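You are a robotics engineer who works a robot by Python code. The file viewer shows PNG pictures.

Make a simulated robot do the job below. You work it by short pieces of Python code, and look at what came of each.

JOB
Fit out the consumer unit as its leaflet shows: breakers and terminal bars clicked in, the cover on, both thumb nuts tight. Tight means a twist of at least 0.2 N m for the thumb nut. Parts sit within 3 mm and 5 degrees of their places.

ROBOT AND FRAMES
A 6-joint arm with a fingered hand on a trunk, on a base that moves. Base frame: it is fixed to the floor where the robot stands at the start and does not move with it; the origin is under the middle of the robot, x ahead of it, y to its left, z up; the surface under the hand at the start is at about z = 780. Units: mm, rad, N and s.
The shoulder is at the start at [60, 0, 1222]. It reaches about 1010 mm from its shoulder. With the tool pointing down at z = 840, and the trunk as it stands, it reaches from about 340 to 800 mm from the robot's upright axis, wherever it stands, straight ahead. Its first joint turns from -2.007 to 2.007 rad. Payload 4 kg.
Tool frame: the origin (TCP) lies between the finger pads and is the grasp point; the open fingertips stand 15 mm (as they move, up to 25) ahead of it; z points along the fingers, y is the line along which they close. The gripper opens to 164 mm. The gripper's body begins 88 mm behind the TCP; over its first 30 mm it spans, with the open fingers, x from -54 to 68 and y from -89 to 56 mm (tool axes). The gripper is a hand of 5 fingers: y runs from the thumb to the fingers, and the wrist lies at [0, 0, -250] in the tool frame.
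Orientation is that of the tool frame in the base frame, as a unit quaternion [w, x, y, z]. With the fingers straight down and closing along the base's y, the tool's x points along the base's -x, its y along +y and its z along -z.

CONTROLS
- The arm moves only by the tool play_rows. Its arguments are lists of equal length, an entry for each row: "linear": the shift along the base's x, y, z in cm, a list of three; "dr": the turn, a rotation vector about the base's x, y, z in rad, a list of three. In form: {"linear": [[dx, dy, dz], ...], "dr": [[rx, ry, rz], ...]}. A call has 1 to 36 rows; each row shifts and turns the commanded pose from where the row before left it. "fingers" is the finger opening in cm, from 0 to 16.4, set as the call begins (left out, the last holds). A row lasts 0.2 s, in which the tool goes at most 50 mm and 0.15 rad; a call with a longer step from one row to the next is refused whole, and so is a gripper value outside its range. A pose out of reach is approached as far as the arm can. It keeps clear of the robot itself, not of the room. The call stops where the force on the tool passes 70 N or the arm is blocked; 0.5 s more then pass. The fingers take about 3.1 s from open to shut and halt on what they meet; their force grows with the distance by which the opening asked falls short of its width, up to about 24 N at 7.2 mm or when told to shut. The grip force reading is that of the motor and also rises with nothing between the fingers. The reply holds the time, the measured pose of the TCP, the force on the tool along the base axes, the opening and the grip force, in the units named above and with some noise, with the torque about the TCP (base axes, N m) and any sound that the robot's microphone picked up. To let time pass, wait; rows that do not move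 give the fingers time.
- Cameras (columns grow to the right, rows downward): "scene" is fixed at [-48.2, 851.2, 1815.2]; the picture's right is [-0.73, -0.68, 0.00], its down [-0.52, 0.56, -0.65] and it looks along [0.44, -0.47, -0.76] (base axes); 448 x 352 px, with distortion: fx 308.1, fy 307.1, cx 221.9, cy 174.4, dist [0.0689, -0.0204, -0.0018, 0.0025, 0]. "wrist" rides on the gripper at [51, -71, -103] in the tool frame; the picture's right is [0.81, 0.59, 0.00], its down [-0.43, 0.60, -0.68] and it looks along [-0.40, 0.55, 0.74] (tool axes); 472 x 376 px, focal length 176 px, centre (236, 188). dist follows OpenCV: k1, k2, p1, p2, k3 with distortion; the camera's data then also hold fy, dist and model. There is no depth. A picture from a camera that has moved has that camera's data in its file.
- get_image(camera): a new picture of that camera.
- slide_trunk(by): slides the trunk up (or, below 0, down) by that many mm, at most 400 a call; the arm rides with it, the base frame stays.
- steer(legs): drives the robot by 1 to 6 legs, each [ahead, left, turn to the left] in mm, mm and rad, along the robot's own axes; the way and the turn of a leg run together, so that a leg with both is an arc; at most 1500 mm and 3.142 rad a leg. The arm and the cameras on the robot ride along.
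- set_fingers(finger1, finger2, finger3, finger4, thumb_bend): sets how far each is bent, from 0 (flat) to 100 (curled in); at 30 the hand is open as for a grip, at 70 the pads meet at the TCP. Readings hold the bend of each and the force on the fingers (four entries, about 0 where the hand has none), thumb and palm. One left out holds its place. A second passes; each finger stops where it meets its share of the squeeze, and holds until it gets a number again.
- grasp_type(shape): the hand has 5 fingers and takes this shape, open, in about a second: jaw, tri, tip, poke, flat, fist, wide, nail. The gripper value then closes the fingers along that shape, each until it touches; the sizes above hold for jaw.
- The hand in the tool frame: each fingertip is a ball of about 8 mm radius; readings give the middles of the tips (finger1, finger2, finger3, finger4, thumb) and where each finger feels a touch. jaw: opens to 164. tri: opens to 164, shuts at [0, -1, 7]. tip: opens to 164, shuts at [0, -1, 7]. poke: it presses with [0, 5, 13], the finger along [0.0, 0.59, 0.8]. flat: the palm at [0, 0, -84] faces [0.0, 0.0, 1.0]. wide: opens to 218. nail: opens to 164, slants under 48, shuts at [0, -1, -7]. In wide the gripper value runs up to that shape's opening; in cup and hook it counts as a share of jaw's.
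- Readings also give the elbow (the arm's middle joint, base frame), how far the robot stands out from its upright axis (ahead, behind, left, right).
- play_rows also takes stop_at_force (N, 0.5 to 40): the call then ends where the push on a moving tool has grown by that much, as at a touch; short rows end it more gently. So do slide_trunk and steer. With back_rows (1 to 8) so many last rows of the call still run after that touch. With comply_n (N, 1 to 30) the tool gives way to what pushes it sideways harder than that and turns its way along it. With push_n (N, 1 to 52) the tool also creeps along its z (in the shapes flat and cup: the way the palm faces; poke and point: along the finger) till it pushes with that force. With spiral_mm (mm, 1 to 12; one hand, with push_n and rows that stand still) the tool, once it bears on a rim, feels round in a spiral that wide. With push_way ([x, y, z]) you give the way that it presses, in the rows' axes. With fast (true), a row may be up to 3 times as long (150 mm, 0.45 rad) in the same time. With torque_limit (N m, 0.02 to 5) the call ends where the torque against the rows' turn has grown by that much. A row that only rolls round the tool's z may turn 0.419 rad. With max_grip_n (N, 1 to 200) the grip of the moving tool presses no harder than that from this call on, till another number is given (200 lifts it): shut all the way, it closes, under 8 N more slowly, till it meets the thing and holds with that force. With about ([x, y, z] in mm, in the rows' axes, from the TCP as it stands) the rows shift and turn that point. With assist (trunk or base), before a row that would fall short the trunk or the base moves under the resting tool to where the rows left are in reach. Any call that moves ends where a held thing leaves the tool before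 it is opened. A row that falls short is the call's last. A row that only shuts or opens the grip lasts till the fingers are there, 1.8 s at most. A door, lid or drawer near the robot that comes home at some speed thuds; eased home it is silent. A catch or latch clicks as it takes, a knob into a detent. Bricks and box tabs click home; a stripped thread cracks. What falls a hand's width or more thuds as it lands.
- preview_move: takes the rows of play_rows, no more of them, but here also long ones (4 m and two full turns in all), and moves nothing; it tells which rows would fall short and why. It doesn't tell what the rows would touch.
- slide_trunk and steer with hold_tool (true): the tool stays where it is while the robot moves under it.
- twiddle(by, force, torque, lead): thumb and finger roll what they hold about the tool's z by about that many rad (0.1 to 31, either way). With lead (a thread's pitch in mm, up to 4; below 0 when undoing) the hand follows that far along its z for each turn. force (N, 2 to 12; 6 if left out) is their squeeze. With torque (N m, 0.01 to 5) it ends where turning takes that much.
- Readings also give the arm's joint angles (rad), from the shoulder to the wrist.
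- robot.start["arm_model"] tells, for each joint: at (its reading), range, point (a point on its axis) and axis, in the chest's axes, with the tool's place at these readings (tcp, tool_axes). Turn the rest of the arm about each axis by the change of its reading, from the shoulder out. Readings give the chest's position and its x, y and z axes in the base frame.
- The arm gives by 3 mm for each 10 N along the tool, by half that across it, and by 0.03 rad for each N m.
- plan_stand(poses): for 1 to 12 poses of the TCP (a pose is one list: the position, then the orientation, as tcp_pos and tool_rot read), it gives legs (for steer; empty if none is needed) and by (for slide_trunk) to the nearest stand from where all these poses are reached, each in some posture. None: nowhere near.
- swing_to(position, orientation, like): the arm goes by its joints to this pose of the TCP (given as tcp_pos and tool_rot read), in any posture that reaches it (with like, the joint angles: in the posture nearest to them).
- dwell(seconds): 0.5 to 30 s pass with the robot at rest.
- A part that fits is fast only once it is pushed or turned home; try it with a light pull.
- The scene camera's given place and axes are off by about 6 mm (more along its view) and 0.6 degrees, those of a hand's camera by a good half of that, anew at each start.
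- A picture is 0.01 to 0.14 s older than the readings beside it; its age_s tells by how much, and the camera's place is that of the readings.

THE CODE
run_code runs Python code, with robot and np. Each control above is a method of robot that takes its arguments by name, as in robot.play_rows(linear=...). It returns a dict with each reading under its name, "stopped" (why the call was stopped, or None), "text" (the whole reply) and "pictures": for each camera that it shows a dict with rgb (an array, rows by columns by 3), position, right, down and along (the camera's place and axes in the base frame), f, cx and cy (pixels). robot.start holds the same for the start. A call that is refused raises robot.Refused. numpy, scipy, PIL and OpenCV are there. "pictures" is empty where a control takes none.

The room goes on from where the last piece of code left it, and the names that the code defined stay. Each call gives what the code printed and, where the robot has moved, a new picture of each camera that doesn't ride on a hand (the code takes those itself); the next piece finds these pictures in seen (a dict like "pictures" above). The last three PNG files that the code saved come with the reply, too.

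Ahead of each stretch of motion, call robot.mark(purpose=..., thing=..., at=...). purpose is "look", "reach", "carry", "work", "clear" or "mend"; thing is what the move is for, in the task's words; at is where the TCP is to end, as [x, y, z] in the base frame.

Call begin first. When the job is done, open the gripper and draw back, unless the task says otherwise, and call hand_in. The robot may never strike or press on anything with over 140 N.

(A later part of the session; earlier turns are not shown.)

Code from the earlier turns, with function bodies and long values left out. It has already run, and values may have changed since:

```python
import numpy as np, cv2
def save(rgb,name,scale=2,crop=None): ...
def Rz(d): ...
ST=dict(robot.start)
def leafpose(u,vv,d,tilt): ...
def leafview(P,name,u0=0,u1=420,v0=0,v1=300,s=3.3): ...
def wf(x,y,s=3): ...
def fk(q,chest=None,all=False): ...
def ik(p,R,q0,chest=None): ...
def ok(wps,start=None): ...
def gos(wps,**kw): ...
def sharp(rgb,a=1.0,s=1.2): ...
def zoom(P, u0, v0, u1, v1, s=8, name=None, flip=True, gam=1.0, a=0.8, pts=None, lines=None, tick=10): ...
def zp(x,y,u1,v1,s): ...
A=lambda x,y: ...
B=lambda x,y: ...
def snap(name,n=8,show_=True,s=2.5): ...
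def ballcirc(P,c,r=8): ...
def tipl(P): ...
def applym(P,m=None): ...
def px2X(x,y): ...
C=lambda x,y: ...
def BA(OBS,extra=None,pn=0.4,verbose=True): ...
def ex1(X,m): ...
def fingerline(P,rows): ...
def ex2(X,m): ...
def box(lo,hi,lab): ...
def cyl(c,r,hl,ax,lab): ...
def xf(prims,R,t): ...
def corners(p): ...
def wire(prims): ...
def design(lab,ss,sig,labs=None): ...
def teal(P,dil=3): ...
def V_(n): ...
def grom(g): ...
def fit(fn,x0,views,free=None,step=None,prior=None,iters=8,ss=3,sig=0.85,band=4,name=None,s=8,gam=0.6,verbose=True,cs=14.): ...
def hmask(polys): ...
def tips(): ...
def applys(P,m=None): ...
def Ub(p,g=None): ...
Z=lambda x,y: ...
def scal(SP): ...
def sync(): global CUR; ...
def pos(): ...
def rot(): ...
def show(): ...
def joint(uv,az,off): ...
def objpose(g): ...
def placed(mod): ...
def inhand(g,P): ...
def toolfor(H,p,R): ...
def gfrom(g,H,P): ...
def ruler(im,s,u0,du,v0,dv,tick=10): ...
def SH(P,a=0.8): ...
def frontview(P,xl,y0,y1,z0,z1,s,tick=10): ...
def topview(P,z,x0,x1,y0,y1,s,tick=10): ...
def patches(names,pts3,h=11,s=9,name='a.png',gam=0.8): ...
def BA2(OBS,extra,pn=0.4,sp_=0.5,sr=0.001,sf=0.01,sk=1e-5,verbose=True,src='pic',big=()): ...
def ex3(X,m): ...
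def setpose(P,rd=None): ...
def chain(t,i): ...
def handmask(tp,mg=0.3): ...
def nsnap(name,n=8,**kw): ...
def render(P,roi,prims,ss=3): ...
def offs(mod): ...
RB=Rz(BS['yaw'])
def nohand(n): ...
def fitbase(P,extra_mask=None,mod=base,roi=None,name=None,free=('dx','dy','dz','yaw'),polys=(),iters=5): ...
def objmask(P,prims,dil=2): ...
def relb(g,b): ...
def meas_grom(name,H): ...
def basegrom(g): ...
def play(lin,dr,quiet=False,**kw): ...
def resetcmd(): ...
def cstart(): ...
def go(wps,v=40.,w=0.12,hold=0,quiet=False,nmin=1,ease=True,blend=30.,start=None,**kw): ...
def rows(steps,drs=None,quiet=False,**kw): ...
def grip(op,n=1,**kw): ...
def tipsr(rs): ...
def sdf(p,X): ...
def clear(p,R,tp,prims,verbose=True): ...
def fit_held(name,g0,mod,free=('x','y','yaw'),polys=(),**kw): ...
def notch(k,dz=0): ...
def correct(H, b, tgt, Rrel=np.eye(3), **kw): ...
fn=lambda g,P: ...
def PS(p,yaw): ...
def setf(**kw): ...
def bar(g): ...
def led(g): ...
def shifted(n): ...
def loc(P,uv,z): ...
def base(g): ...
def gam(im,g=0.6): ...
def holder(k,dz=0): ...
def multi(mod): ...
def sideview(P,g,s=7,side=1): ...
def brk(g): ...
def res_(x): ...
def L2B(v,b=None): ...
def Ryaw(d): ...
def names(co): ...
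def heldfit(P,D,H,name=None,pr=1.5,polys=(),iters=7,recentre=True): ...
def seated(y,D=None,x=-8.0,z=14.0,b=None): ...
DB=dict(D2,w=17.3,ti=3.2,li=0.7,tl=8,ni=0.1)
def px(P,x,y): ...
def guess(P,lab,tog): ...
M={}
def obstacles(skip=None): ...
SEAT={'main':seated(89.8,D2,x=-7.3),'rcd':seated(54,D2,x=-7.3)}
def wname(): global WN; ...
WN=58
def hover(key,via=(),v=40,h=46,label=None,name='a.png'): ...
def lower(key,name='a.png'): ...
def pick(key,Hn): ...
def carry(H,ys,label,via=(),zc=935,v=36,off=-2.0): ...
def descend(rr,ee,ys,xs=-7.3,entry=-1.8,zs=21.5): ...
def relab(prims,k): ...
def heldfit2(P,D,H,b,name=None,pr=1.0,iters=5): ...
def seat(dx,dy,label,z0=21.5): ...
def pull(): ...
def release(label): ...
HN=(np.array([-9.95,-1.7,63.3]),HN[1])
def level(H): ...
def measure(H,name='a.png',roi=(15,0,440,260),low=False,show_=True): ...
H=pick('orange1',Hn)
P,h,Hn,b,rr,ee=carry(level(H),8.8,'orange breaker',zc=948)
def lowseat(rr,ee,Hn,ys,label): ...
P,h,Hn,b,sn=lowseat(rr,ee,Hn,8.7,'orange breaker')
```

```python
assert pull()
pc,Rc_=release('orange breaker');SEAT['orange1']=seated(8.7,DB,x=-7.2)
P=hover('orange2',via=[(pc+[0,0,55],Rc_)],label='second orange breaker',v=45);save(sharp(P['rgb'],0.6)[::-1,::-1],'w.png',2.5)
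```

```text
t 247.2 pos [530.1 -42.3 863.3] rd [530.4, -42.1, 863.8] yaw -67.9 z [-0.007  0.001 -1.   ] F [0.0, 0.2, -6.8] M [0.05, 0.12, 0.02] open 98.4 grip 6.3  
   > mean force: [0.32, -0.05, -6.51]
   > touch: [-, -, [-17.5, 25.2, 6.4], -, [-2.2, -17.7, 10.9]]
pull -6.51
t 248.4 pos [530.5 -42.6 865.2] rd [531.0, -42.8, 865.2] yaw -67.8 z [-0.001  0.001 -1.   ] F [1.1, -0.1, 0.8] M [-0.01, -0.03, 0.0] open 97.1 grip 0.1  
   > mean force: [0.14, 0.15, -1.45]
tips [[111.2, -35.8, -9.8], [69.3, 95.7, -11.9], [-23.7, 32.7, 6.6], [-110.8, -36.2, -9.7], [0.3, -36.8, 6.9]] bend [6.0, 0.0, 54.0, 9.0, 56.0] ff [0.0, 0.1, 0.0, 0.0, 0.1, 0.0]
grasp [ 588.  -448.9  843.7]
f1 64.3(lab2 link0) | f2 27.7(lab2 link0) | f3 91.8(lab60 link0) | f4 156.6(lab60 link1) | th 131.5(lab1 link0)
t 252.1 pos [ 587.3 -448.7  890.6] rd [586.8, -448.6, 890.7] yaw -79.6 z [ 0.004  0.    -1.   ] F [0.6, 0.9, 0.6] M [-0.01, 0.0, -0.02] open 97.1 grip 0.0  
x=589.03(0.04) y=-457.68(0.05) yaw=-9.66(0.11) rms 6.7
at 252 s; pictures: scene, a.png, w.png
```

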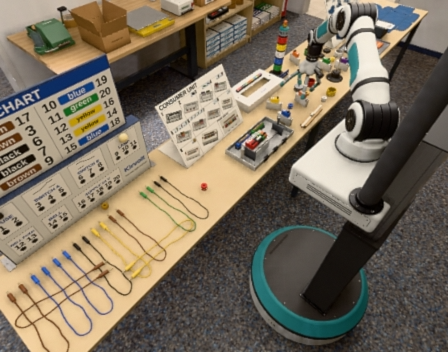

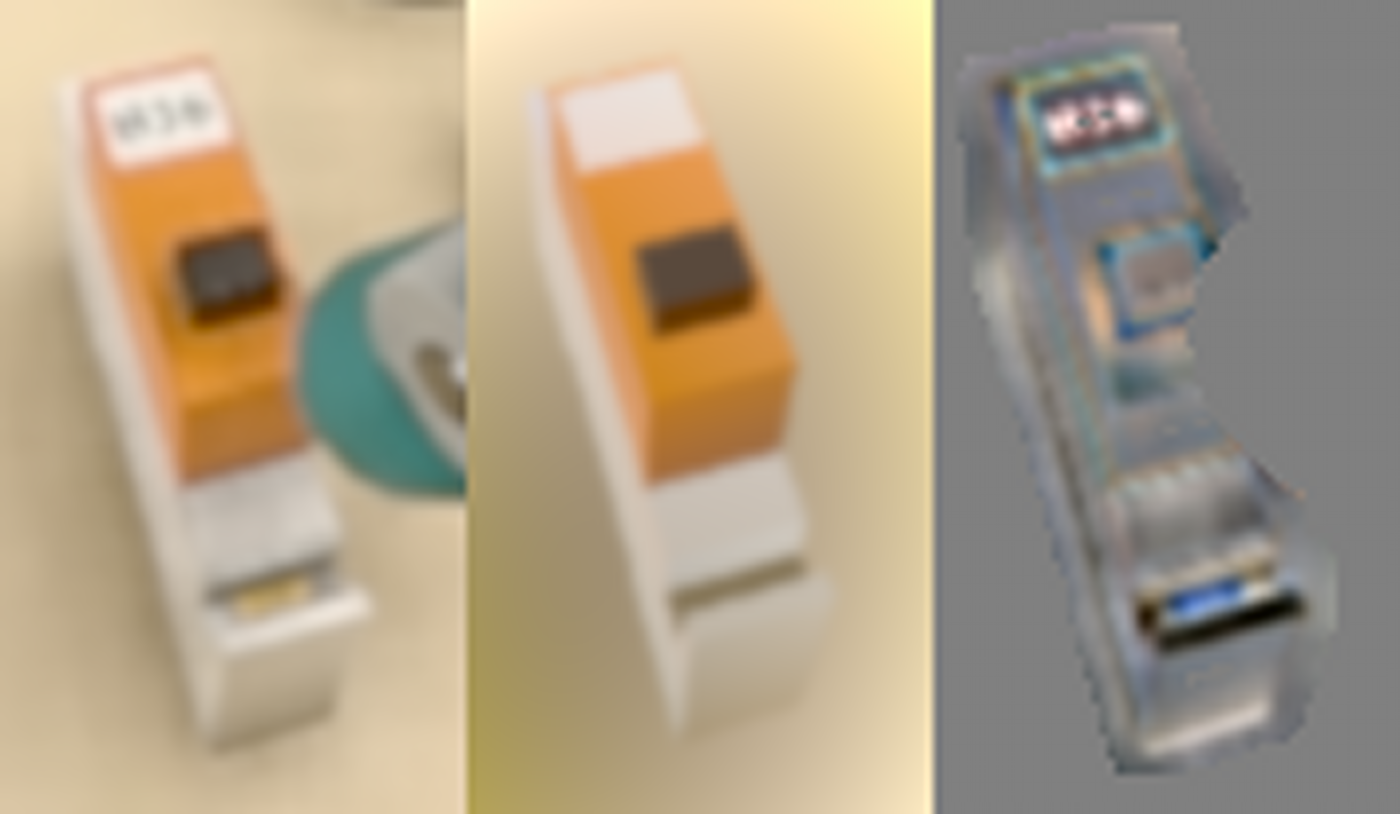

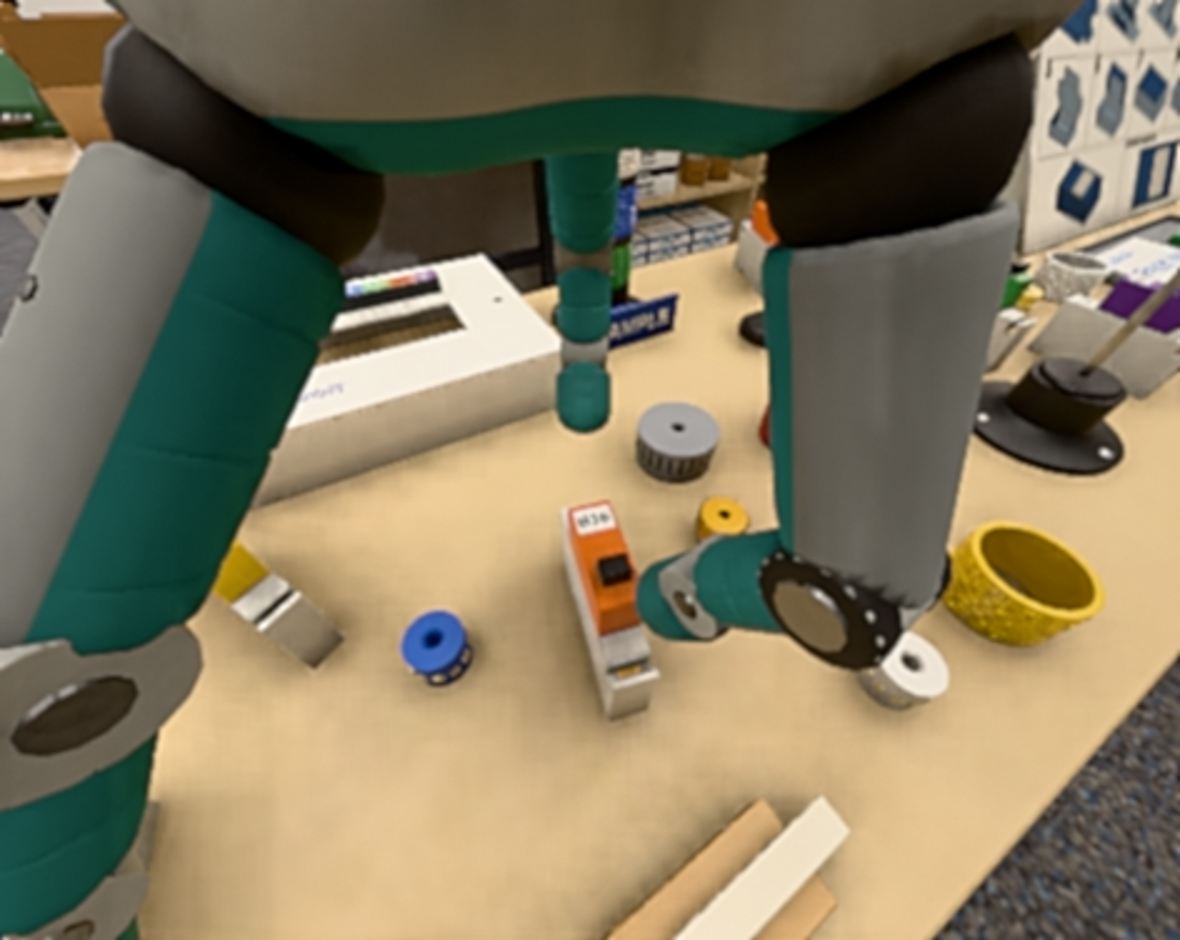

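```python
WNUT=WN
Hn,e=lower('orange2',name='b.png');assert abs(e[1])<1.3 and abs(e[0])<3
H=pick('orange2',Hn)
P,h,Hn,b,rr,ee=carry(level(H),-9.3,'second orange breaker',zc=948,v=40)
```

```text
t 253.6 pos [ 589.7 -446.8  843.3] rd [590.2, -446.6, 844.6] yaw -81.8 z [-0.001  0.006 -1.   ] F [-0.1, -1.1, -0.6] M [-0.01, 0.01, -0.01] open 97.1 grip 0.1  
x=589.34(0.04) y=-456.78(0.04) yaw=-9.75(0.11) rms 6.4
tool error in breaker frame [ 0.14 -0.11 -0.37] yaw err [-0.3 -0.1  0.1]
t 254.9 pos [ 589.  -447.5  844.8] rd [588.2, -447.3, 844.8] yaw -81.9 z [-0.004  0.002 -1.   ] F [-1.4, -1.2, 3.1] M [0.04, 0.13, 0.0] open 98.2 grip 6.7  
   > mean force: [-0.69, -0.02, 1.02]
   > touch: [-, -, [-16.6, 23.1, 7.1], -, [-1.8, -19.4, 10.1]]
tips [[111.2, -35.8, -9.8], [69.3, 95.7, -11.9], [-17.9, 28.4, 6.6], [-110.8, -36.2, -9.7], [0.4, -24.5, 9.9]] bend [6.0, 0.0, 57.0, 9.0, 65.0] ff [0.1, 0.0, 6.4, 0.1, 7.2, 0.0]
x=593.28(0.13) y=-456.53(0.09) z=781.74(0.11) yaw=-9.76(0.12) rx=-0.34(0.10) ry=-1.27(0.14) rms 6.7
inhand [-9.68  3.2  63.04] tips in brk [array([28. , -0.5, 55.7]), array([-28.1,   0.7,  53.9])]
place [532.9 -61.6 857.3]
f1 37.0(lab1 link0) | f2 33.0(lab1 link0) | f3 5.1(lab2 link0) | f4 11.1(lab12 link0) | th 4.5(lab2 link0)
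t 259.2 pos [532.3 -61.4 929.2] rd [532.2, -61.7, 929.8] yaw -68.6 z [ 0.005 -0.002 -1.   ] F [-0.2, 0.2, -0.9] M [0.03, 0.02, 0.03] open 98.2 grip 5.9  
   > touch: [-, -, [-16.5, 22.7, 6.2], -, [-1.3, -20.4, 10.2]]
tips [[111.2, -35.8, -9.8], [69.3, 95.7, -11.9], [-17.6, 28.3, 6.1], [-110.8, -36.2, -9.7], [0.4, -24.5, 9.9]] bend [6.0, 0.0, 58.0, 9.0, 65.0] ff [0.0, 0.0, 6.0, 0.1, 6.1, 0.0]
x=538.20(0.14) y=-70.06(0.11) z=865.91(0.11) yaw=2.83(0.13) rx=-1.10(0.12) ry=-1.69(0.15) rms 8.2
inhand [-10.04   2.1   63.29] tips in brk [array([28.7,  0.2, 56.5]), array([-27.2,   0.5,  54.1])]
dx=0.04(0.02) dy=0.12(0.02) dz=0.68(0.03) yaw=3.52(0.01) rms 9.2
in base frame [ -7.47 -12.26  85.01] rx ry yaw [-1.1  -1.69 -0.69]
at 259 s; pictures: scene, b.png, w.png, a.png
```

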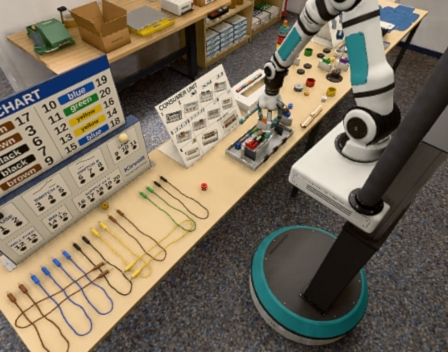

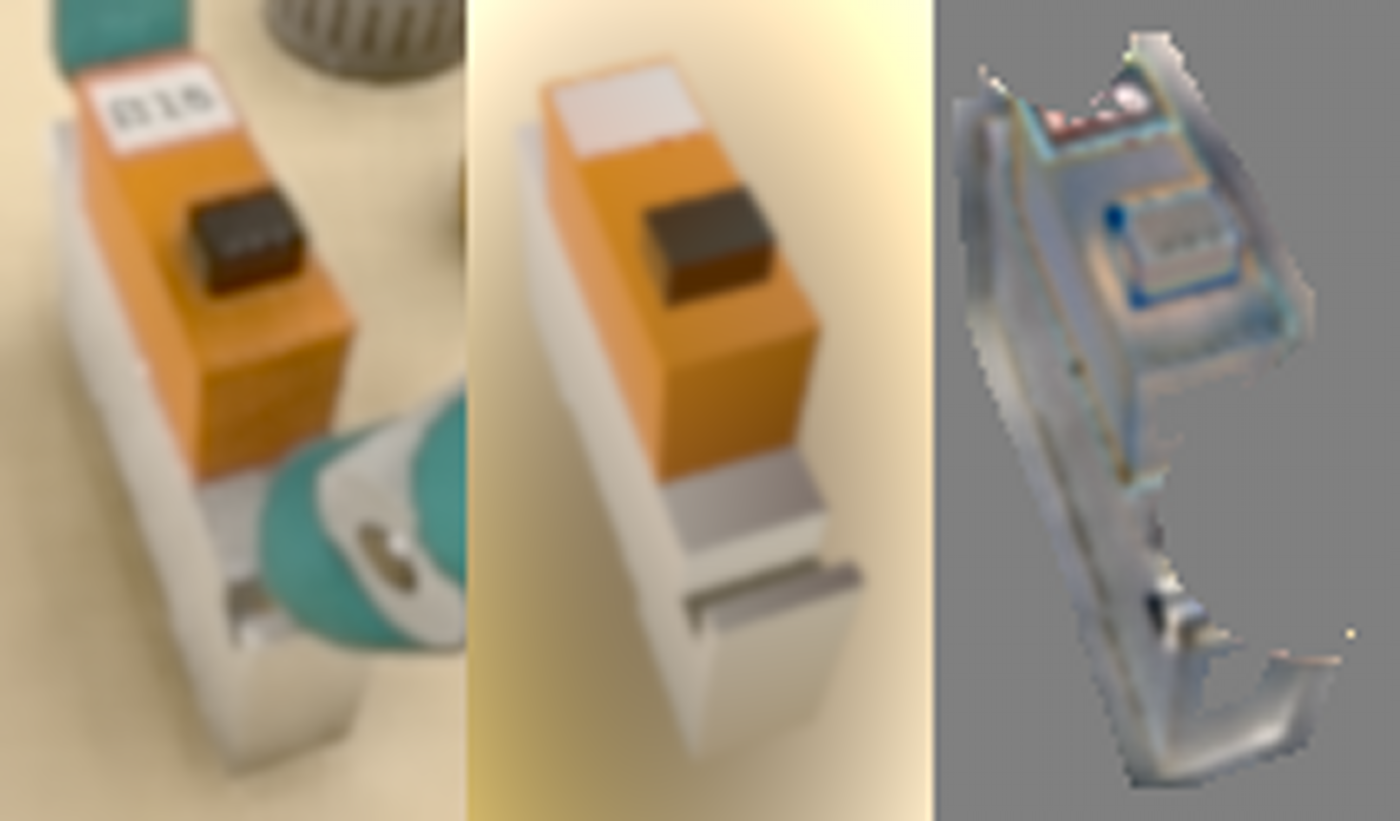

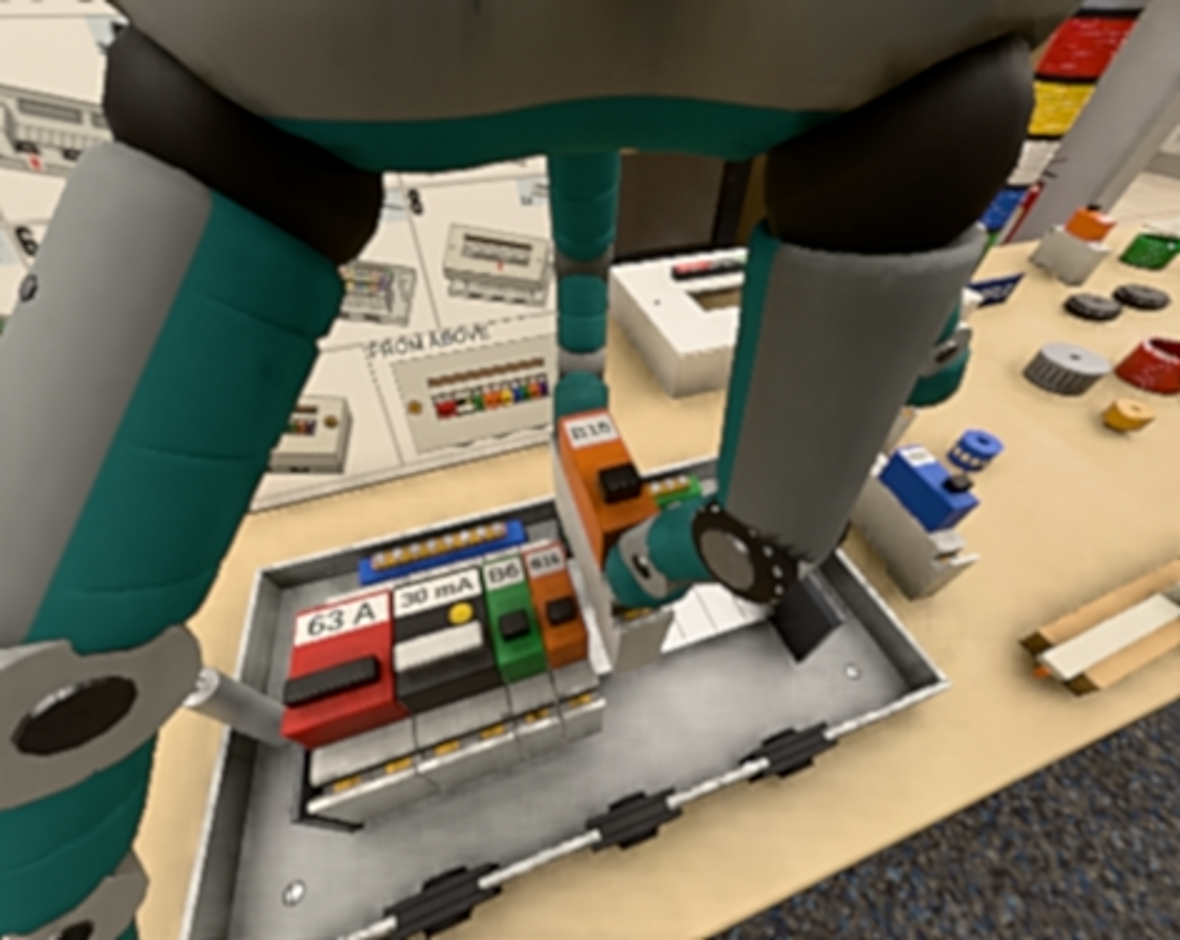

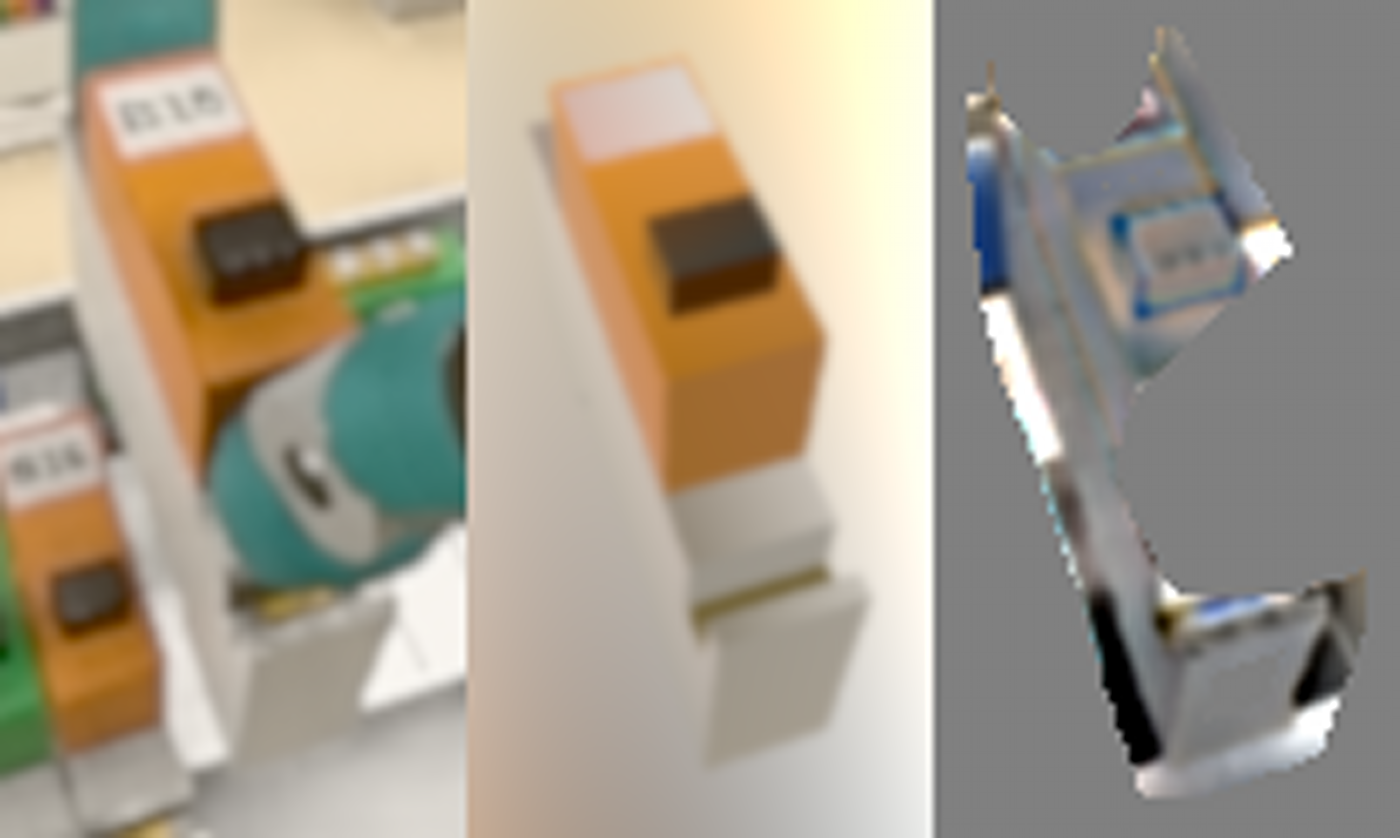

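```python
P,h,Hn,b,sn=lowseat(rr,ee,Hn,-9.3,'second orange breaker')
tp=tipsr([118,118,34.5,75,24.5])
for ys in(-27.3,-45.3,-63.3,-81.3,-99.3):
    for r4 in(118,75):
        pt,Rt=toolfor(level(Hn),Ub([-7.4,ys,14]),RB);print(ys,r4,end=' ');clear(pt,Rt,tipsr([118,118,34.5,r4,24.5]),obstacles())
for key in('yellow','blue'):
    pt,Rt=toolfor(HN,*objpose(M[key]));print(key,end=' ');clear(pt,Rt,tipsr([118,118,41,75,37]),obstacles(key))
```

```text
t 262.7 pos [533.8 -60.6 864.1] rd [533.5, -59.7, 864.3] yaw -68.2 z [ 0.001 -0.001 -1.   ] F [-0.1, -0.1, -1.0] M [0.01, 0.0, 0.01] open 98.2 grip 6.5  
   > touch: [-, -, [-17.5, 22.8, 6.1], -, [-2.2, -20.3, 10.8]]
dx=-0.03(0.02) dy=-0.15(0.04) dz=0.22(0.04) yaw=3.45(0.01) rms 8.9
as before: in base frame [ -5.99 -11.29  20.37] rx ry yaw [-1.08 -1.5  -0.18]
x=541.31(0.14) y=-69.21(0.11) z=800.35(0.11) yaw=3.25(0.13) rx=-0.61(0.12) ry=-2.46(0.12) nx=-0.01(0.03) ny=-0.72(0.04) rms 7.8
in base frame [ -4.21 -11.33  19.92] rx ry yaw [-0.61 -2.46 -0.19]
dx,dy -2.99 1.37
OFF
-27.3 118 f1 39.4(lab1 link0) | f2 31.1(lab1 link0) | f3 21.9(lab2 link0) | f4 0.3(lab14 link0) | th 19.5(lab2 link0)
-27.3 75 f1 39.4(lab1 link0) | f2 31.1(lab1 link0) | f3 21.9(lab2 link0) | f4 13.8(lab8 link0) | th 19.5(lab2 link0)
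-45.3 118 f1 39.4(lab1 link0) | f2 31.1(lab1 link0) | f3 39.7(lab2 link0) | f4 3.9(lab14 link0) | th 37.2(lab2 link0)
-45.3 75 f1 39.4(lab1 link0) | f2 31.1(lab1 link0) | f3 39.7(lab2 link0) | f4 9.3(lab8 link0) | th 37.2(lab2 link0)
-63.3 118 f1 39.4(lab1 link0) | f2 31.1(lab1 link0) | f3 38.6(lab8 link0) | f4 15.6(lab14 link0) | th 39.9(lab8 link0)
-63.3 75 f1 39.4(lab1 link0) | f2 31.1(lab1 link0) | f3 38.6(lab8 link0) | f4 -1.4(lab12 link0) | th 39.9(lab8 link0)
-81.3 118 f1 39.5(lab1 link0) | f2 31.0(lab1 link0) | f3 23.4(lab8 link0) | f4 10.3(lab3 link0) | th 23.9(lab8 link0)
-81.3 75 f1 39.5(lab1 link0) | f2 31.0(lab1 link0) | f3 23.4(lab8 link0) | f4 -2.1(lab12 link0) | th 23.9(lab8 link0)
-99.3 118 f1 39.5(lab1 link0) | f2 31.0(lab1 link0) | f3 13.2(lab8 link0) | f4 6.7(lab3 link0) | th 11.6(lab8 link0)
-99.3 75 f1 39.5(lab1 link0) | f2 31.0(lab1 link0) | f3 13.2(lab8 link0) | f4 12.3(lab12 link0) | th 11.6(lab8 link0)
yellow f1 -7.6(lab3 link0) | f2 43.0(lab2 link0) | f3 25.5(lab60 link0) | f4 24.6(lab60 link0) | th 65.1(lab1 link0)
blue f1 16.6(lab8 link0) | f2 38.2(lab2 link0) | f3 50.9(lab2 link0) | f4 64.4(lab1 link0) | th 48.3(lab4 link0)
at 263 s; pictures: scene, a.png
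```

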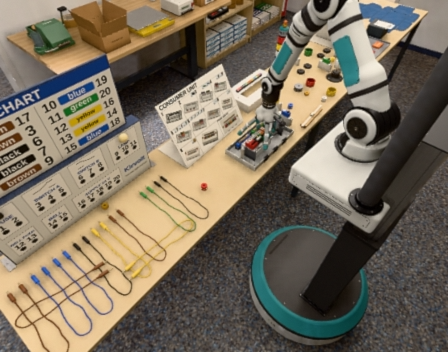

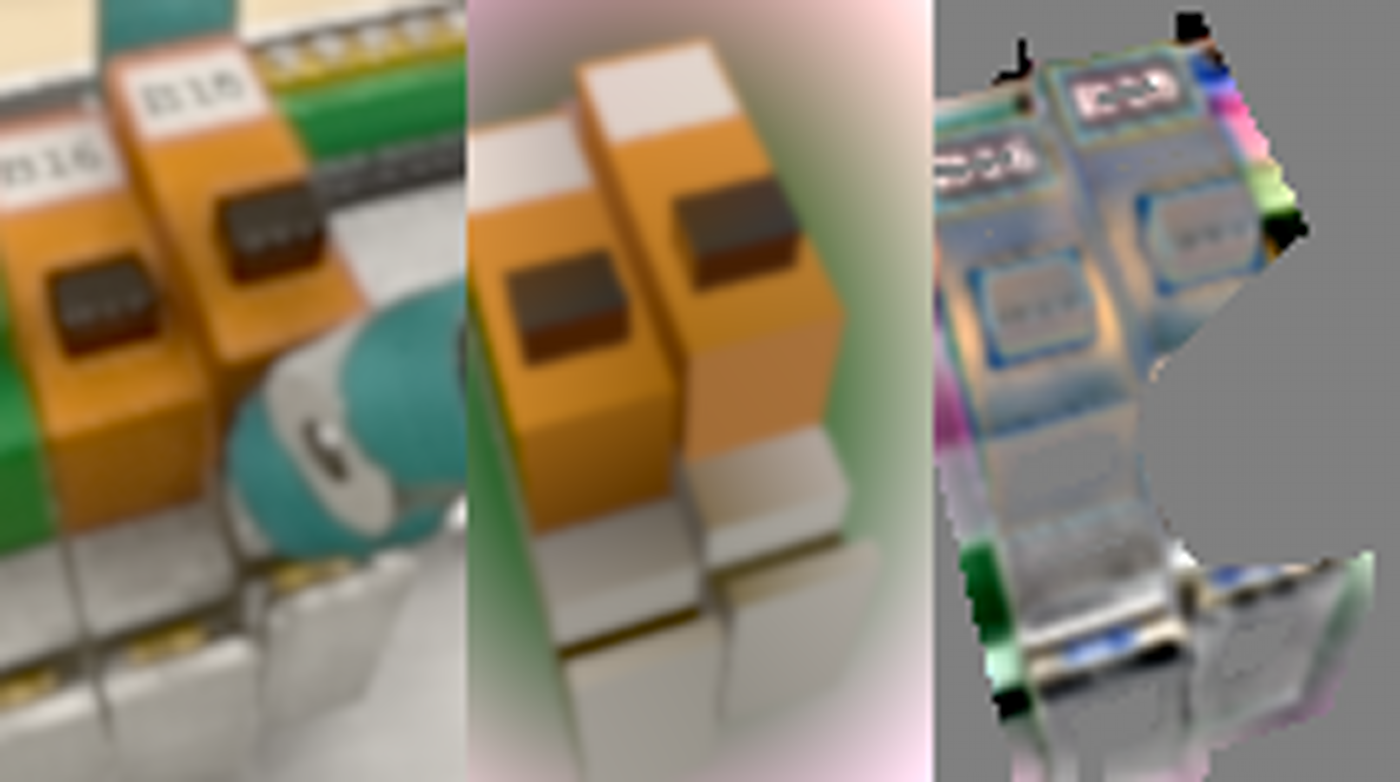

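```python
sn=seat(-2.2,1.0,'second orange breaker',20.2);print(sn)
for r1 in(48,55,62):
    pt,Rt=toolfor(HN,*objpose(M['yellow']));print(r1,end=' ');clear(pt,Rt,tipsr([r1,118,41,75,37]),obstacles('yellow'))
    pt,Rt=toolfor(level(Hn),Ub([-7.4,-27.3,14]),RB);print('  place',end=' ');clear(pt,Rt,tipsr([r1,118,34.5,75,24.5]),obstacles()+placed(brk)(seated(-9.3),None))
```

```text
t 263.8 pos [532.6 -58.6 863.7] rd [532.3, -58.5, 864.0] yaw -68.1 z [ 0.002 -0.002 -1.   ] F [1.6, -1.4, 0.6] M [-0.01, 0.04, 0.05] open 98.5 grip 5.9 STOP stopped in row 3: the force on the tool changed by as much as was asked; the commanded pose now lies on the row's line, as far along as the tool got
   > touch: [-, -, [-17.6, 22.9, 6.3], -, [-1.7, -18.9, 10.0]]
   > stopped in row 3: the force on the tool changed by as much as was asked; the commanded pose now lies on the row's line, as far along as the tool got
False
48 f1 17.6(lab1 link0) | f2 43.0(lab2 link0) | f3 25.5(lab60 link0) | f4 24.6(lab60 link0) | th 65.1(lab1 link0)
  place f1 3.9(lab2 link0) | f2 31.1(lab1 link0) | f3 5.0(lab2 link0) | f4 13.8(lab8 link0) | th 2.5(lab2 link0)
55 f1 13.1(lab1 link0) | f2 43.0(lab2 link0) | f3 25.5(lab60 link0) | f4 24.6(lab60 link0) | th 65.1(lab1 link0)
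  place f1 6.5(lab1 link0) | f2 31.1(lab1 link0) | f3 5.0(lab2 link0) | f4 13.8(lab8 link0) | th 2.5(lab2 link0)
62 f1 10.2(lab1 link0) | f2 43.0(lab2 link0) | f3 25.5(lab60 link0) | f4 24.6(lab60 link0) | th 65.1(lab1 link0)
  place f1 6.6(lab1 link0) | f2 31.1(lab1 link0) | f3 5.0(lab2 link0) | f4 13.8(lab8 link0) | th 2.5(lab2 link0)
at 264 s; pictures: scene
```

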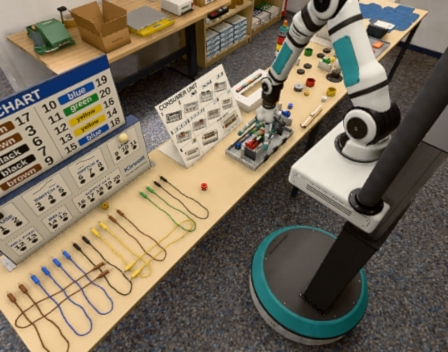

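```python
P=nsnap(wname(),show_=False);print('as before');relb(gfrom(DB,Hn,P),b);h,Hn=heldfit2(P,DB,Hn,b,'a.png');rr,ee=relb(h,b)
zoom(P,190,90,280,220,s=8,name='b.png',gam=0.8)
```

```text
as before
in base frame [-5.17 -9.28 19.58] rx ry yaw [-0.64 -2.52 -0.05]
x=541.37(0.14) y=-66.73(0.11) z=799.94(0.11) yaw=3.75(0.16) rx=0.27(0.12) ry=-2.54(0.10) nx=0.08(0.04) ny=-0.09(0.04) rms 8.0
in base frame [-4.   -8.86 19.5 ] rx ry yaw [ 0.27 -2.54  0.3 ]
at 264 s; pictures: a.png, b.png
```

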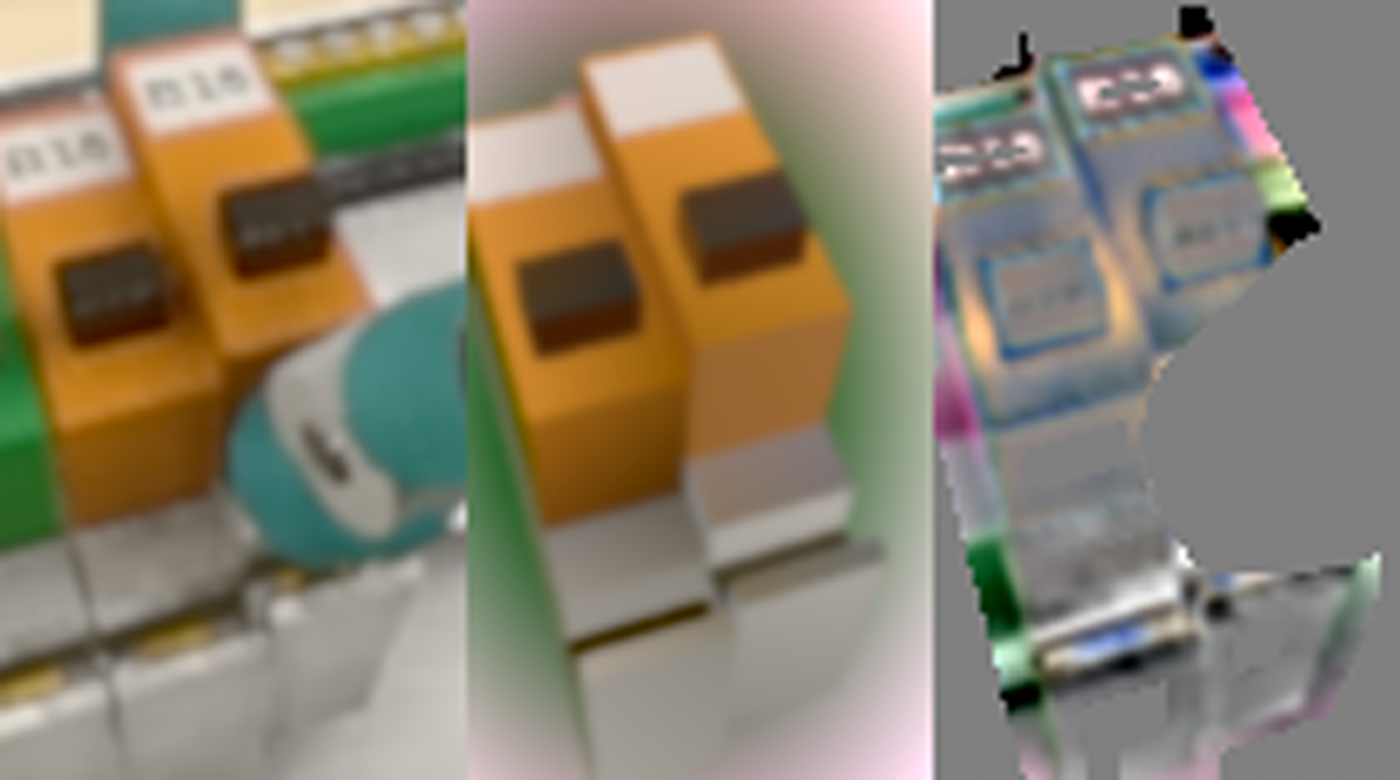

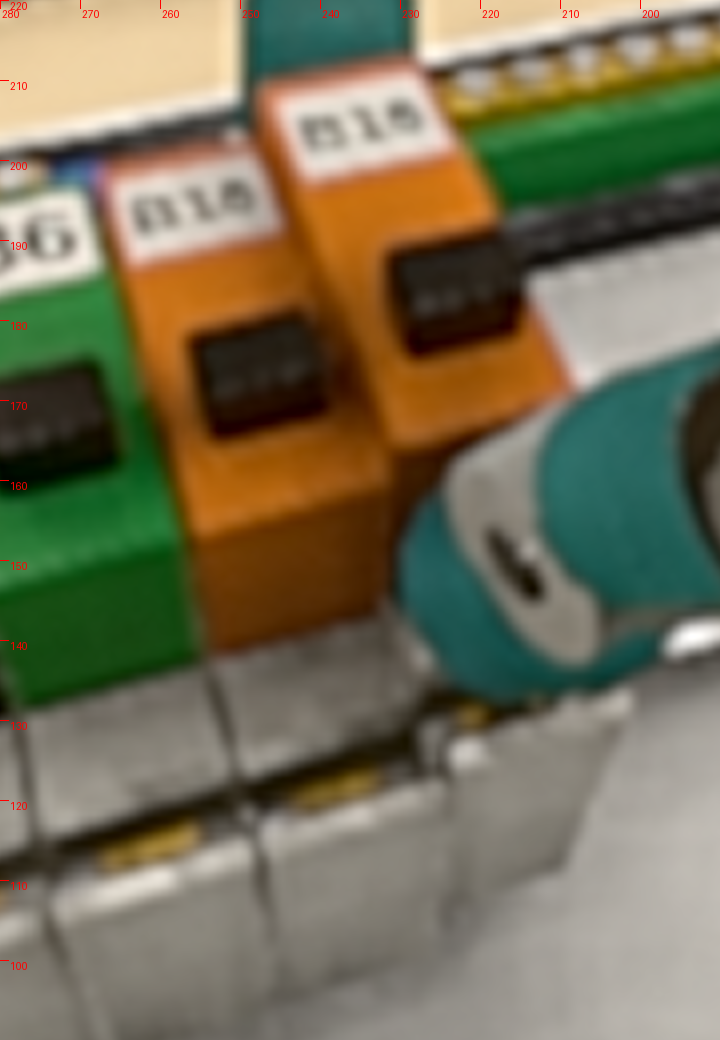

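```python
a=RB@np.array([0,np.radians(1.5),0])
r=rows([[0,0,1.8],L2B([-1.3,-0.4,0.3]),[0,0,0]],[[0,0,0],a,[0,0,0]])
r=rows([[0,0,-2.5]]*5,stop_at_force=5);sn='snap' in r['text'];print(sn)
```

```text
t 264.6 pos [529.7 -59.7 865.5] rd [530.1, -59.7, 865.6] yaw -68.1 z [-0.02  -0.006 -1.   ] F [0.4, -0.4, -0.9] M [0.02, 0.0, 0.02] open 98.5 grip 5.7  
   > touch: [-, -, [-16.7, 23.0, 5.8], -, [-2.3, -19.3, 9.8]]
t 266.1 pos [531.9 -60.3 858.5] rd [532.0, -59.5, 858.5] yaw -68.0 z [-0.025 -0.002 -1.   ] F [3.2, -0.4, -0.7] M [0.01, 0.01, 0.08] open 98.5 grip 6.4 STOP stopped in row 5: the force on the tool changed by as much as was asked; the commanded pose now lies on the row's line, as far along as the tool got
   > touch: [-, -, [-17.1, 23.9, 6.5], -, [-1.6, -18.2, 9.9]]
   > heard: snap
   > stopped in row 5: the force on the tool changed by as much as was asked; the commanded pose now lies on the row's line, as far along as the tool got
True
at 266 s; pictures: scene
```

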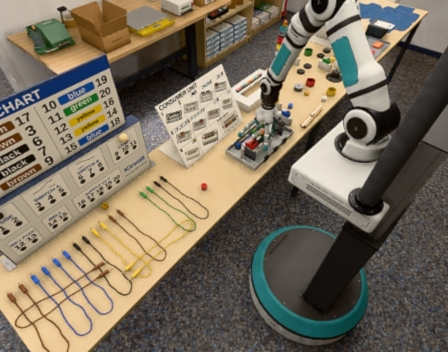

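```python
assert pull()
def release(label,**kw):
    pc,Rc_=sync();robot.mark(purpose='clear',thing=label,at=(pc+[0,0,50]).round().tolist())
    setf(finger3=54,thumb_bend=56,**kw);pc,Rc_=sync();return pc,Rc_
pc,Rc_=release('second orange breaker',finger1=46,finger4=37);SEAT['orange2']=seated(-9.3,DB,x=-7.2)
def hover(key,via=(),v=40,h=46,label=None,name='a.png',tp=None):
    pt,Rt=toolfor(HN,*objpose(M[key]));print('grasp',pt.round(1));assert clear(pt,Rt,np.array(ST['fingertips']) if tp is None else tp,obstacles(key))>5
    robot.mark(purpose='reach',thing=label or key+' breaker',at=pt.round().tolist())
    gos(list(via)+[(pt+[0,0,h+18],Rt),(pt+[0,0,h],Rt)],v=v,hold=1,blend=22,w=0.13)
    P=nsnap(wname(),show_=False)
    M[key]=fit(placed(brk),M[key],[(P,None)],free=['x','y','yaw'],iters=8,name=name);save(sharp(P['rgb'],0.6)[::-1,::-1],'w.png',2.5);return P
P=hover('yellow',via=[(pc+[0,0,58],Rc_)],v=42,tp=tipsr([57,118,41,75,37]));tips()
```

```text
t 267.6 pos [529.8 -60.4 861.4] rd [529.8, -60.2, 861.5] yaw -68.0 z [-0.031  0.001 -1.   ] F [2.7, 0.0, -7.5] M [0.05, 0.09, 0.05] open 98.6 grip 6.1  
   > mean force: [2.82, -0.31, -7.4]
   > touch: [-, -, [-17.8, 26.1, 8.8], -, [-1.9, -15.4, 10.2]]
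pull -7.4
t 268.9 pos [529.8 -60.2 863.5] rd [529.6, -60.5, 863.6] yaw -68.0 z [-0.026  0.    -1.   ] F [0.8, -0.6, 0.3] M [0.01, 0.05, 0.0] open 71.2 grip 0.1  
   > mean force: [0.26, -0.06, -1.47]
tips [[85.9, -29.1, 4.8], [69.3, 95.7, -11.9], [-24.2, 33.4, 6.4], [-85.3, -26.9, 4.4], [0.0, -36.8, 7.1]] bend [30.0, 0.0, 54.0, 31.0, 56.0] ff [0.0, 0.0, 0.0, 0.0, 0.0, 0.0]
grasp [ 657.1 -307.9  843.7]
f1 12.1(lab1 link0) | f2 43.0(lab2 link0) | f3 25.5(lab60 link0) | f4 24.6(lab60 link0) | th 65.1(lab1 link0)
t 272.1 pos [ 655.4 -306.9  890.5] rd [654.9, -307.1, 889.4] yaw -37.7 z [ 0.001 -0.007 -1.   ] F [1.8, -0.9, -0.1] M [0.0, -0.01, 0.0] open 43.2 grip 0.1  
x=665.52(0.05) y=-314.73(0.05) yaw=34.07(0.14) rms 7.1
tips [[55.1, -17.5, 7.1], [69.3, 95.7, -11.9], [-24.2, 33.4, 6.4], [-72.3, -23.4, 6.7], [0.0, -36.8, 7.1]] bend [46.0, 0.0, 54.0, 37.0, 56.0] ff [0.1, 0.0, 0.0, 0.0, 0.1, 0.0]
at 272 s; pictures: scene, a.png, w.png
```

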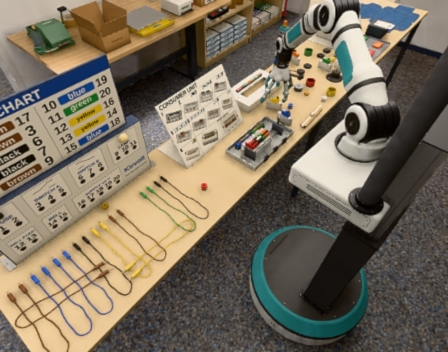

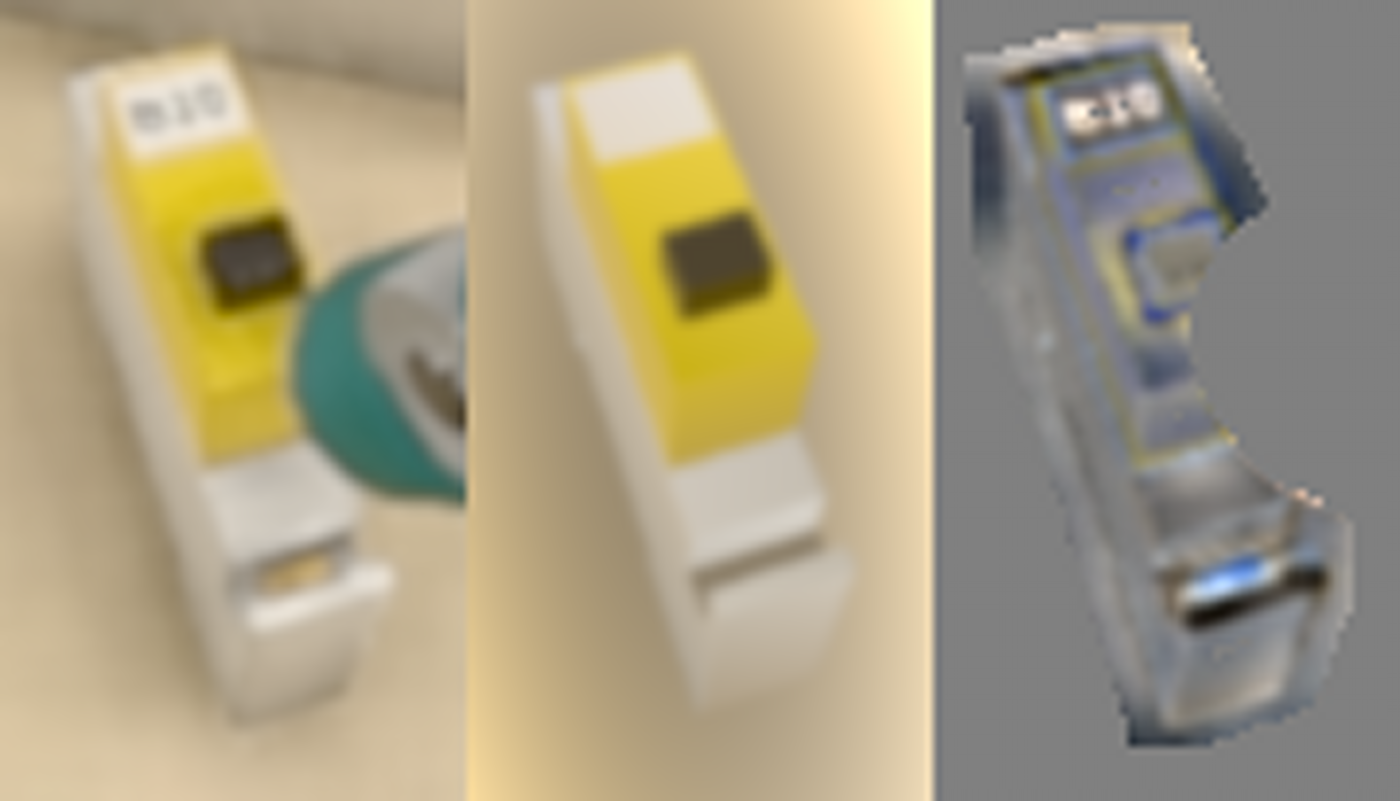

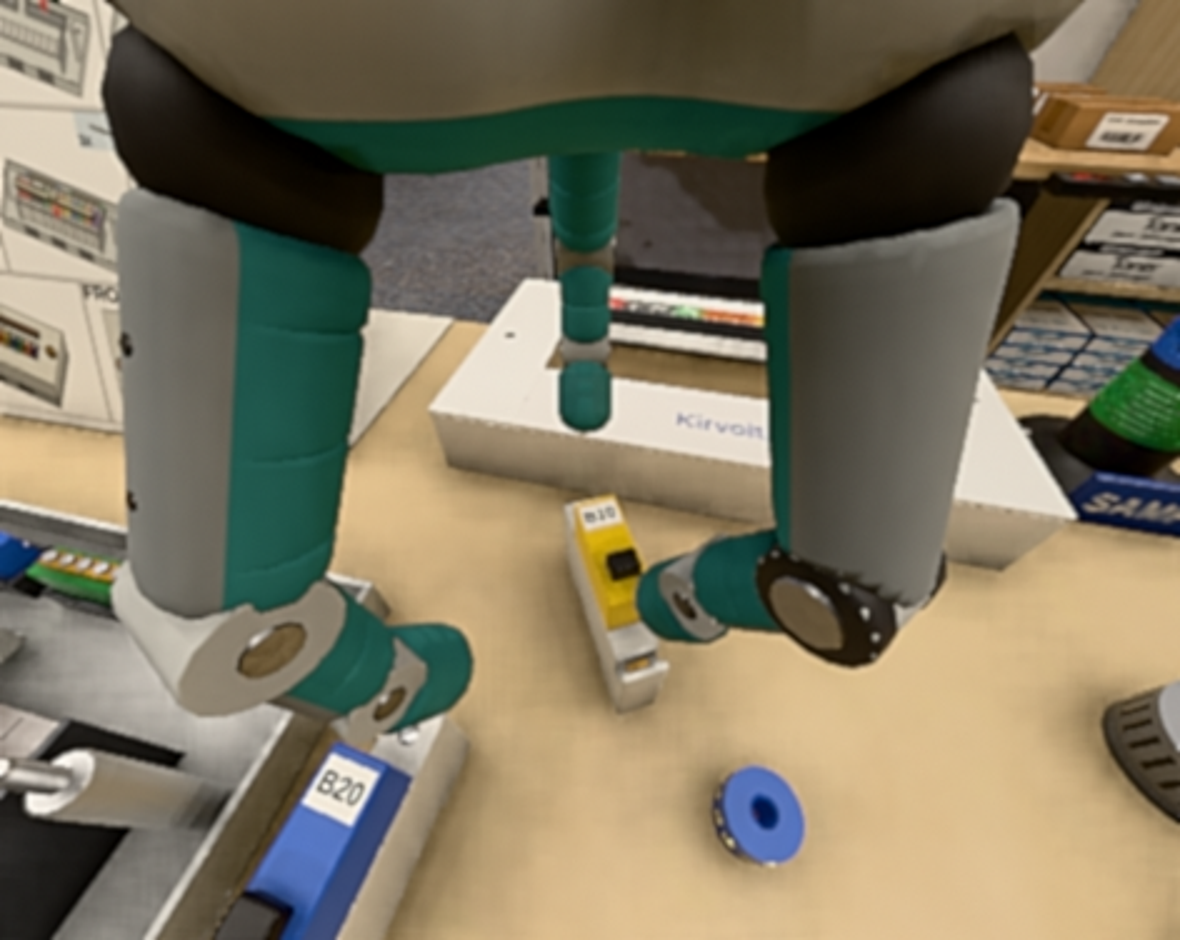

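```python
Hn,e=lower('yellow',name='b.png');assert abs(e[1])<1.3 and abs(e[0])<3
H=pick('yellow',Hn)
P,h,Hn,b,rr,ee=carry(level(H),-27.3,'yellow breaker',zc=945,v=40)
```

```text
t 273.7 pos [ 658.7 -307.1  841.8] rd [659.4, -306.2, 842.2] yaw -37.7 z [-0.     0.008 -1.   ] F [-1.2, 0.2, -0.3] M [-0.01, 0.0, -0.02] open 42.9 grip 0.0  
x=665.37(0.04) y=-315.66(0.04) yaw=33.82(0.11) rms 6.3
tool error in breaker frame [ 0.69  0.78 -1.86] yaw err [-0.4  0.2 -0.4]
t 275.0 pos [ 658.7 -307.6  843.8] rd [658.7, -307.0, 844.2] yaw -37.8 z [-0.001  0.003 -1.   ] F [-1.3, -0.7, 3.0] M [-0.14, 0.07, -0.01] open 40.4 grip 8.1  
   > mean force: [-0.26, -0.6, 1.2]
   > touch: [-, -, [-16.9, 24.2, 6.5], -, [-2.2, -22.2, 11.8]]
tips [[55.1, -17.5, 7.1], [69.3, 95.7, -11.9], [-19.0, 28.4, 6.0], [-72.3, -23.4, 6.7], [-0.8, -23.9, 10.0]] bend [46.0, 0.0, 57.0, 37.0, 65.0] ff [0.0, 0.1, 6.6, 0.1, 9.7, 0.0]
x=669.03(0.11) y=-310.16(0.09) z=782.13(0.11) yaw=34.33(0.13) rx=-0.02(0.11) ry=-1.25(0.10) rms 6.4
inhand [-9.95  4.2  61.64] tips in brk [array([27. , -1.4, 55.1]), array([-28.5,  -0.1,  52.2])]
place [532.7 -79.5 855.9]
f1 4.0(lab1 link0) | f2 31.1(lab1 link0) | f3 5.6(lab2 link0) | f4 10.2(lab8 link0) | th 5.4(lab2 link0)
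t 278.4 pos [533.6 -79.9 925.3] rd [534.2, -79.5, 924.6] yaw -68.3 z [ 0.004  0.002 -1.   ] F [-0.8, 0.0, -1.3] M [-0.01, 0.02, -0.02] open 40.4 grip 6.6  
   > touch: [-, -, [-17.3, 25.2, 6.1], -, [-2.4, -19.5, 9.9]]
tips [[55.1, -17.5, 7.1], [69.3, 95.7, -11.9], [-19.0, 28.4, 6.0], [-72.3, -23.4, 6.7], [-0.8, -23.9, 10.0]] bend [46.0, 0.0, 57.0, 37.0, 65.0] ff [0.0, 0.0, 6.5, 0.1, 6.4, 0.0]
x=540.28(0.14) y=-88.21(0.11) z=863.30(0.11) yaw=2.85(0.14) rx=-0.83(0.10) ry=-0.99(0.14) rms 8.3
inhand [-10.27   2.86  62.  ] tips in brk [array([27.7, -0.9, 55.6]), array([-27.7,  -0.5,  52.4])]
dx=0.56(0.02) dy=-0.35(0.02) dz=0.19(0.03) yaw=3.55(0.01) rms 9.3
in base frame [ -7.01 -30.    82.89] rx ry yaw [-0.83 -0.99 -0.7 ]
at 278 s; pictures: scene, b.png, w.png, a.png
```

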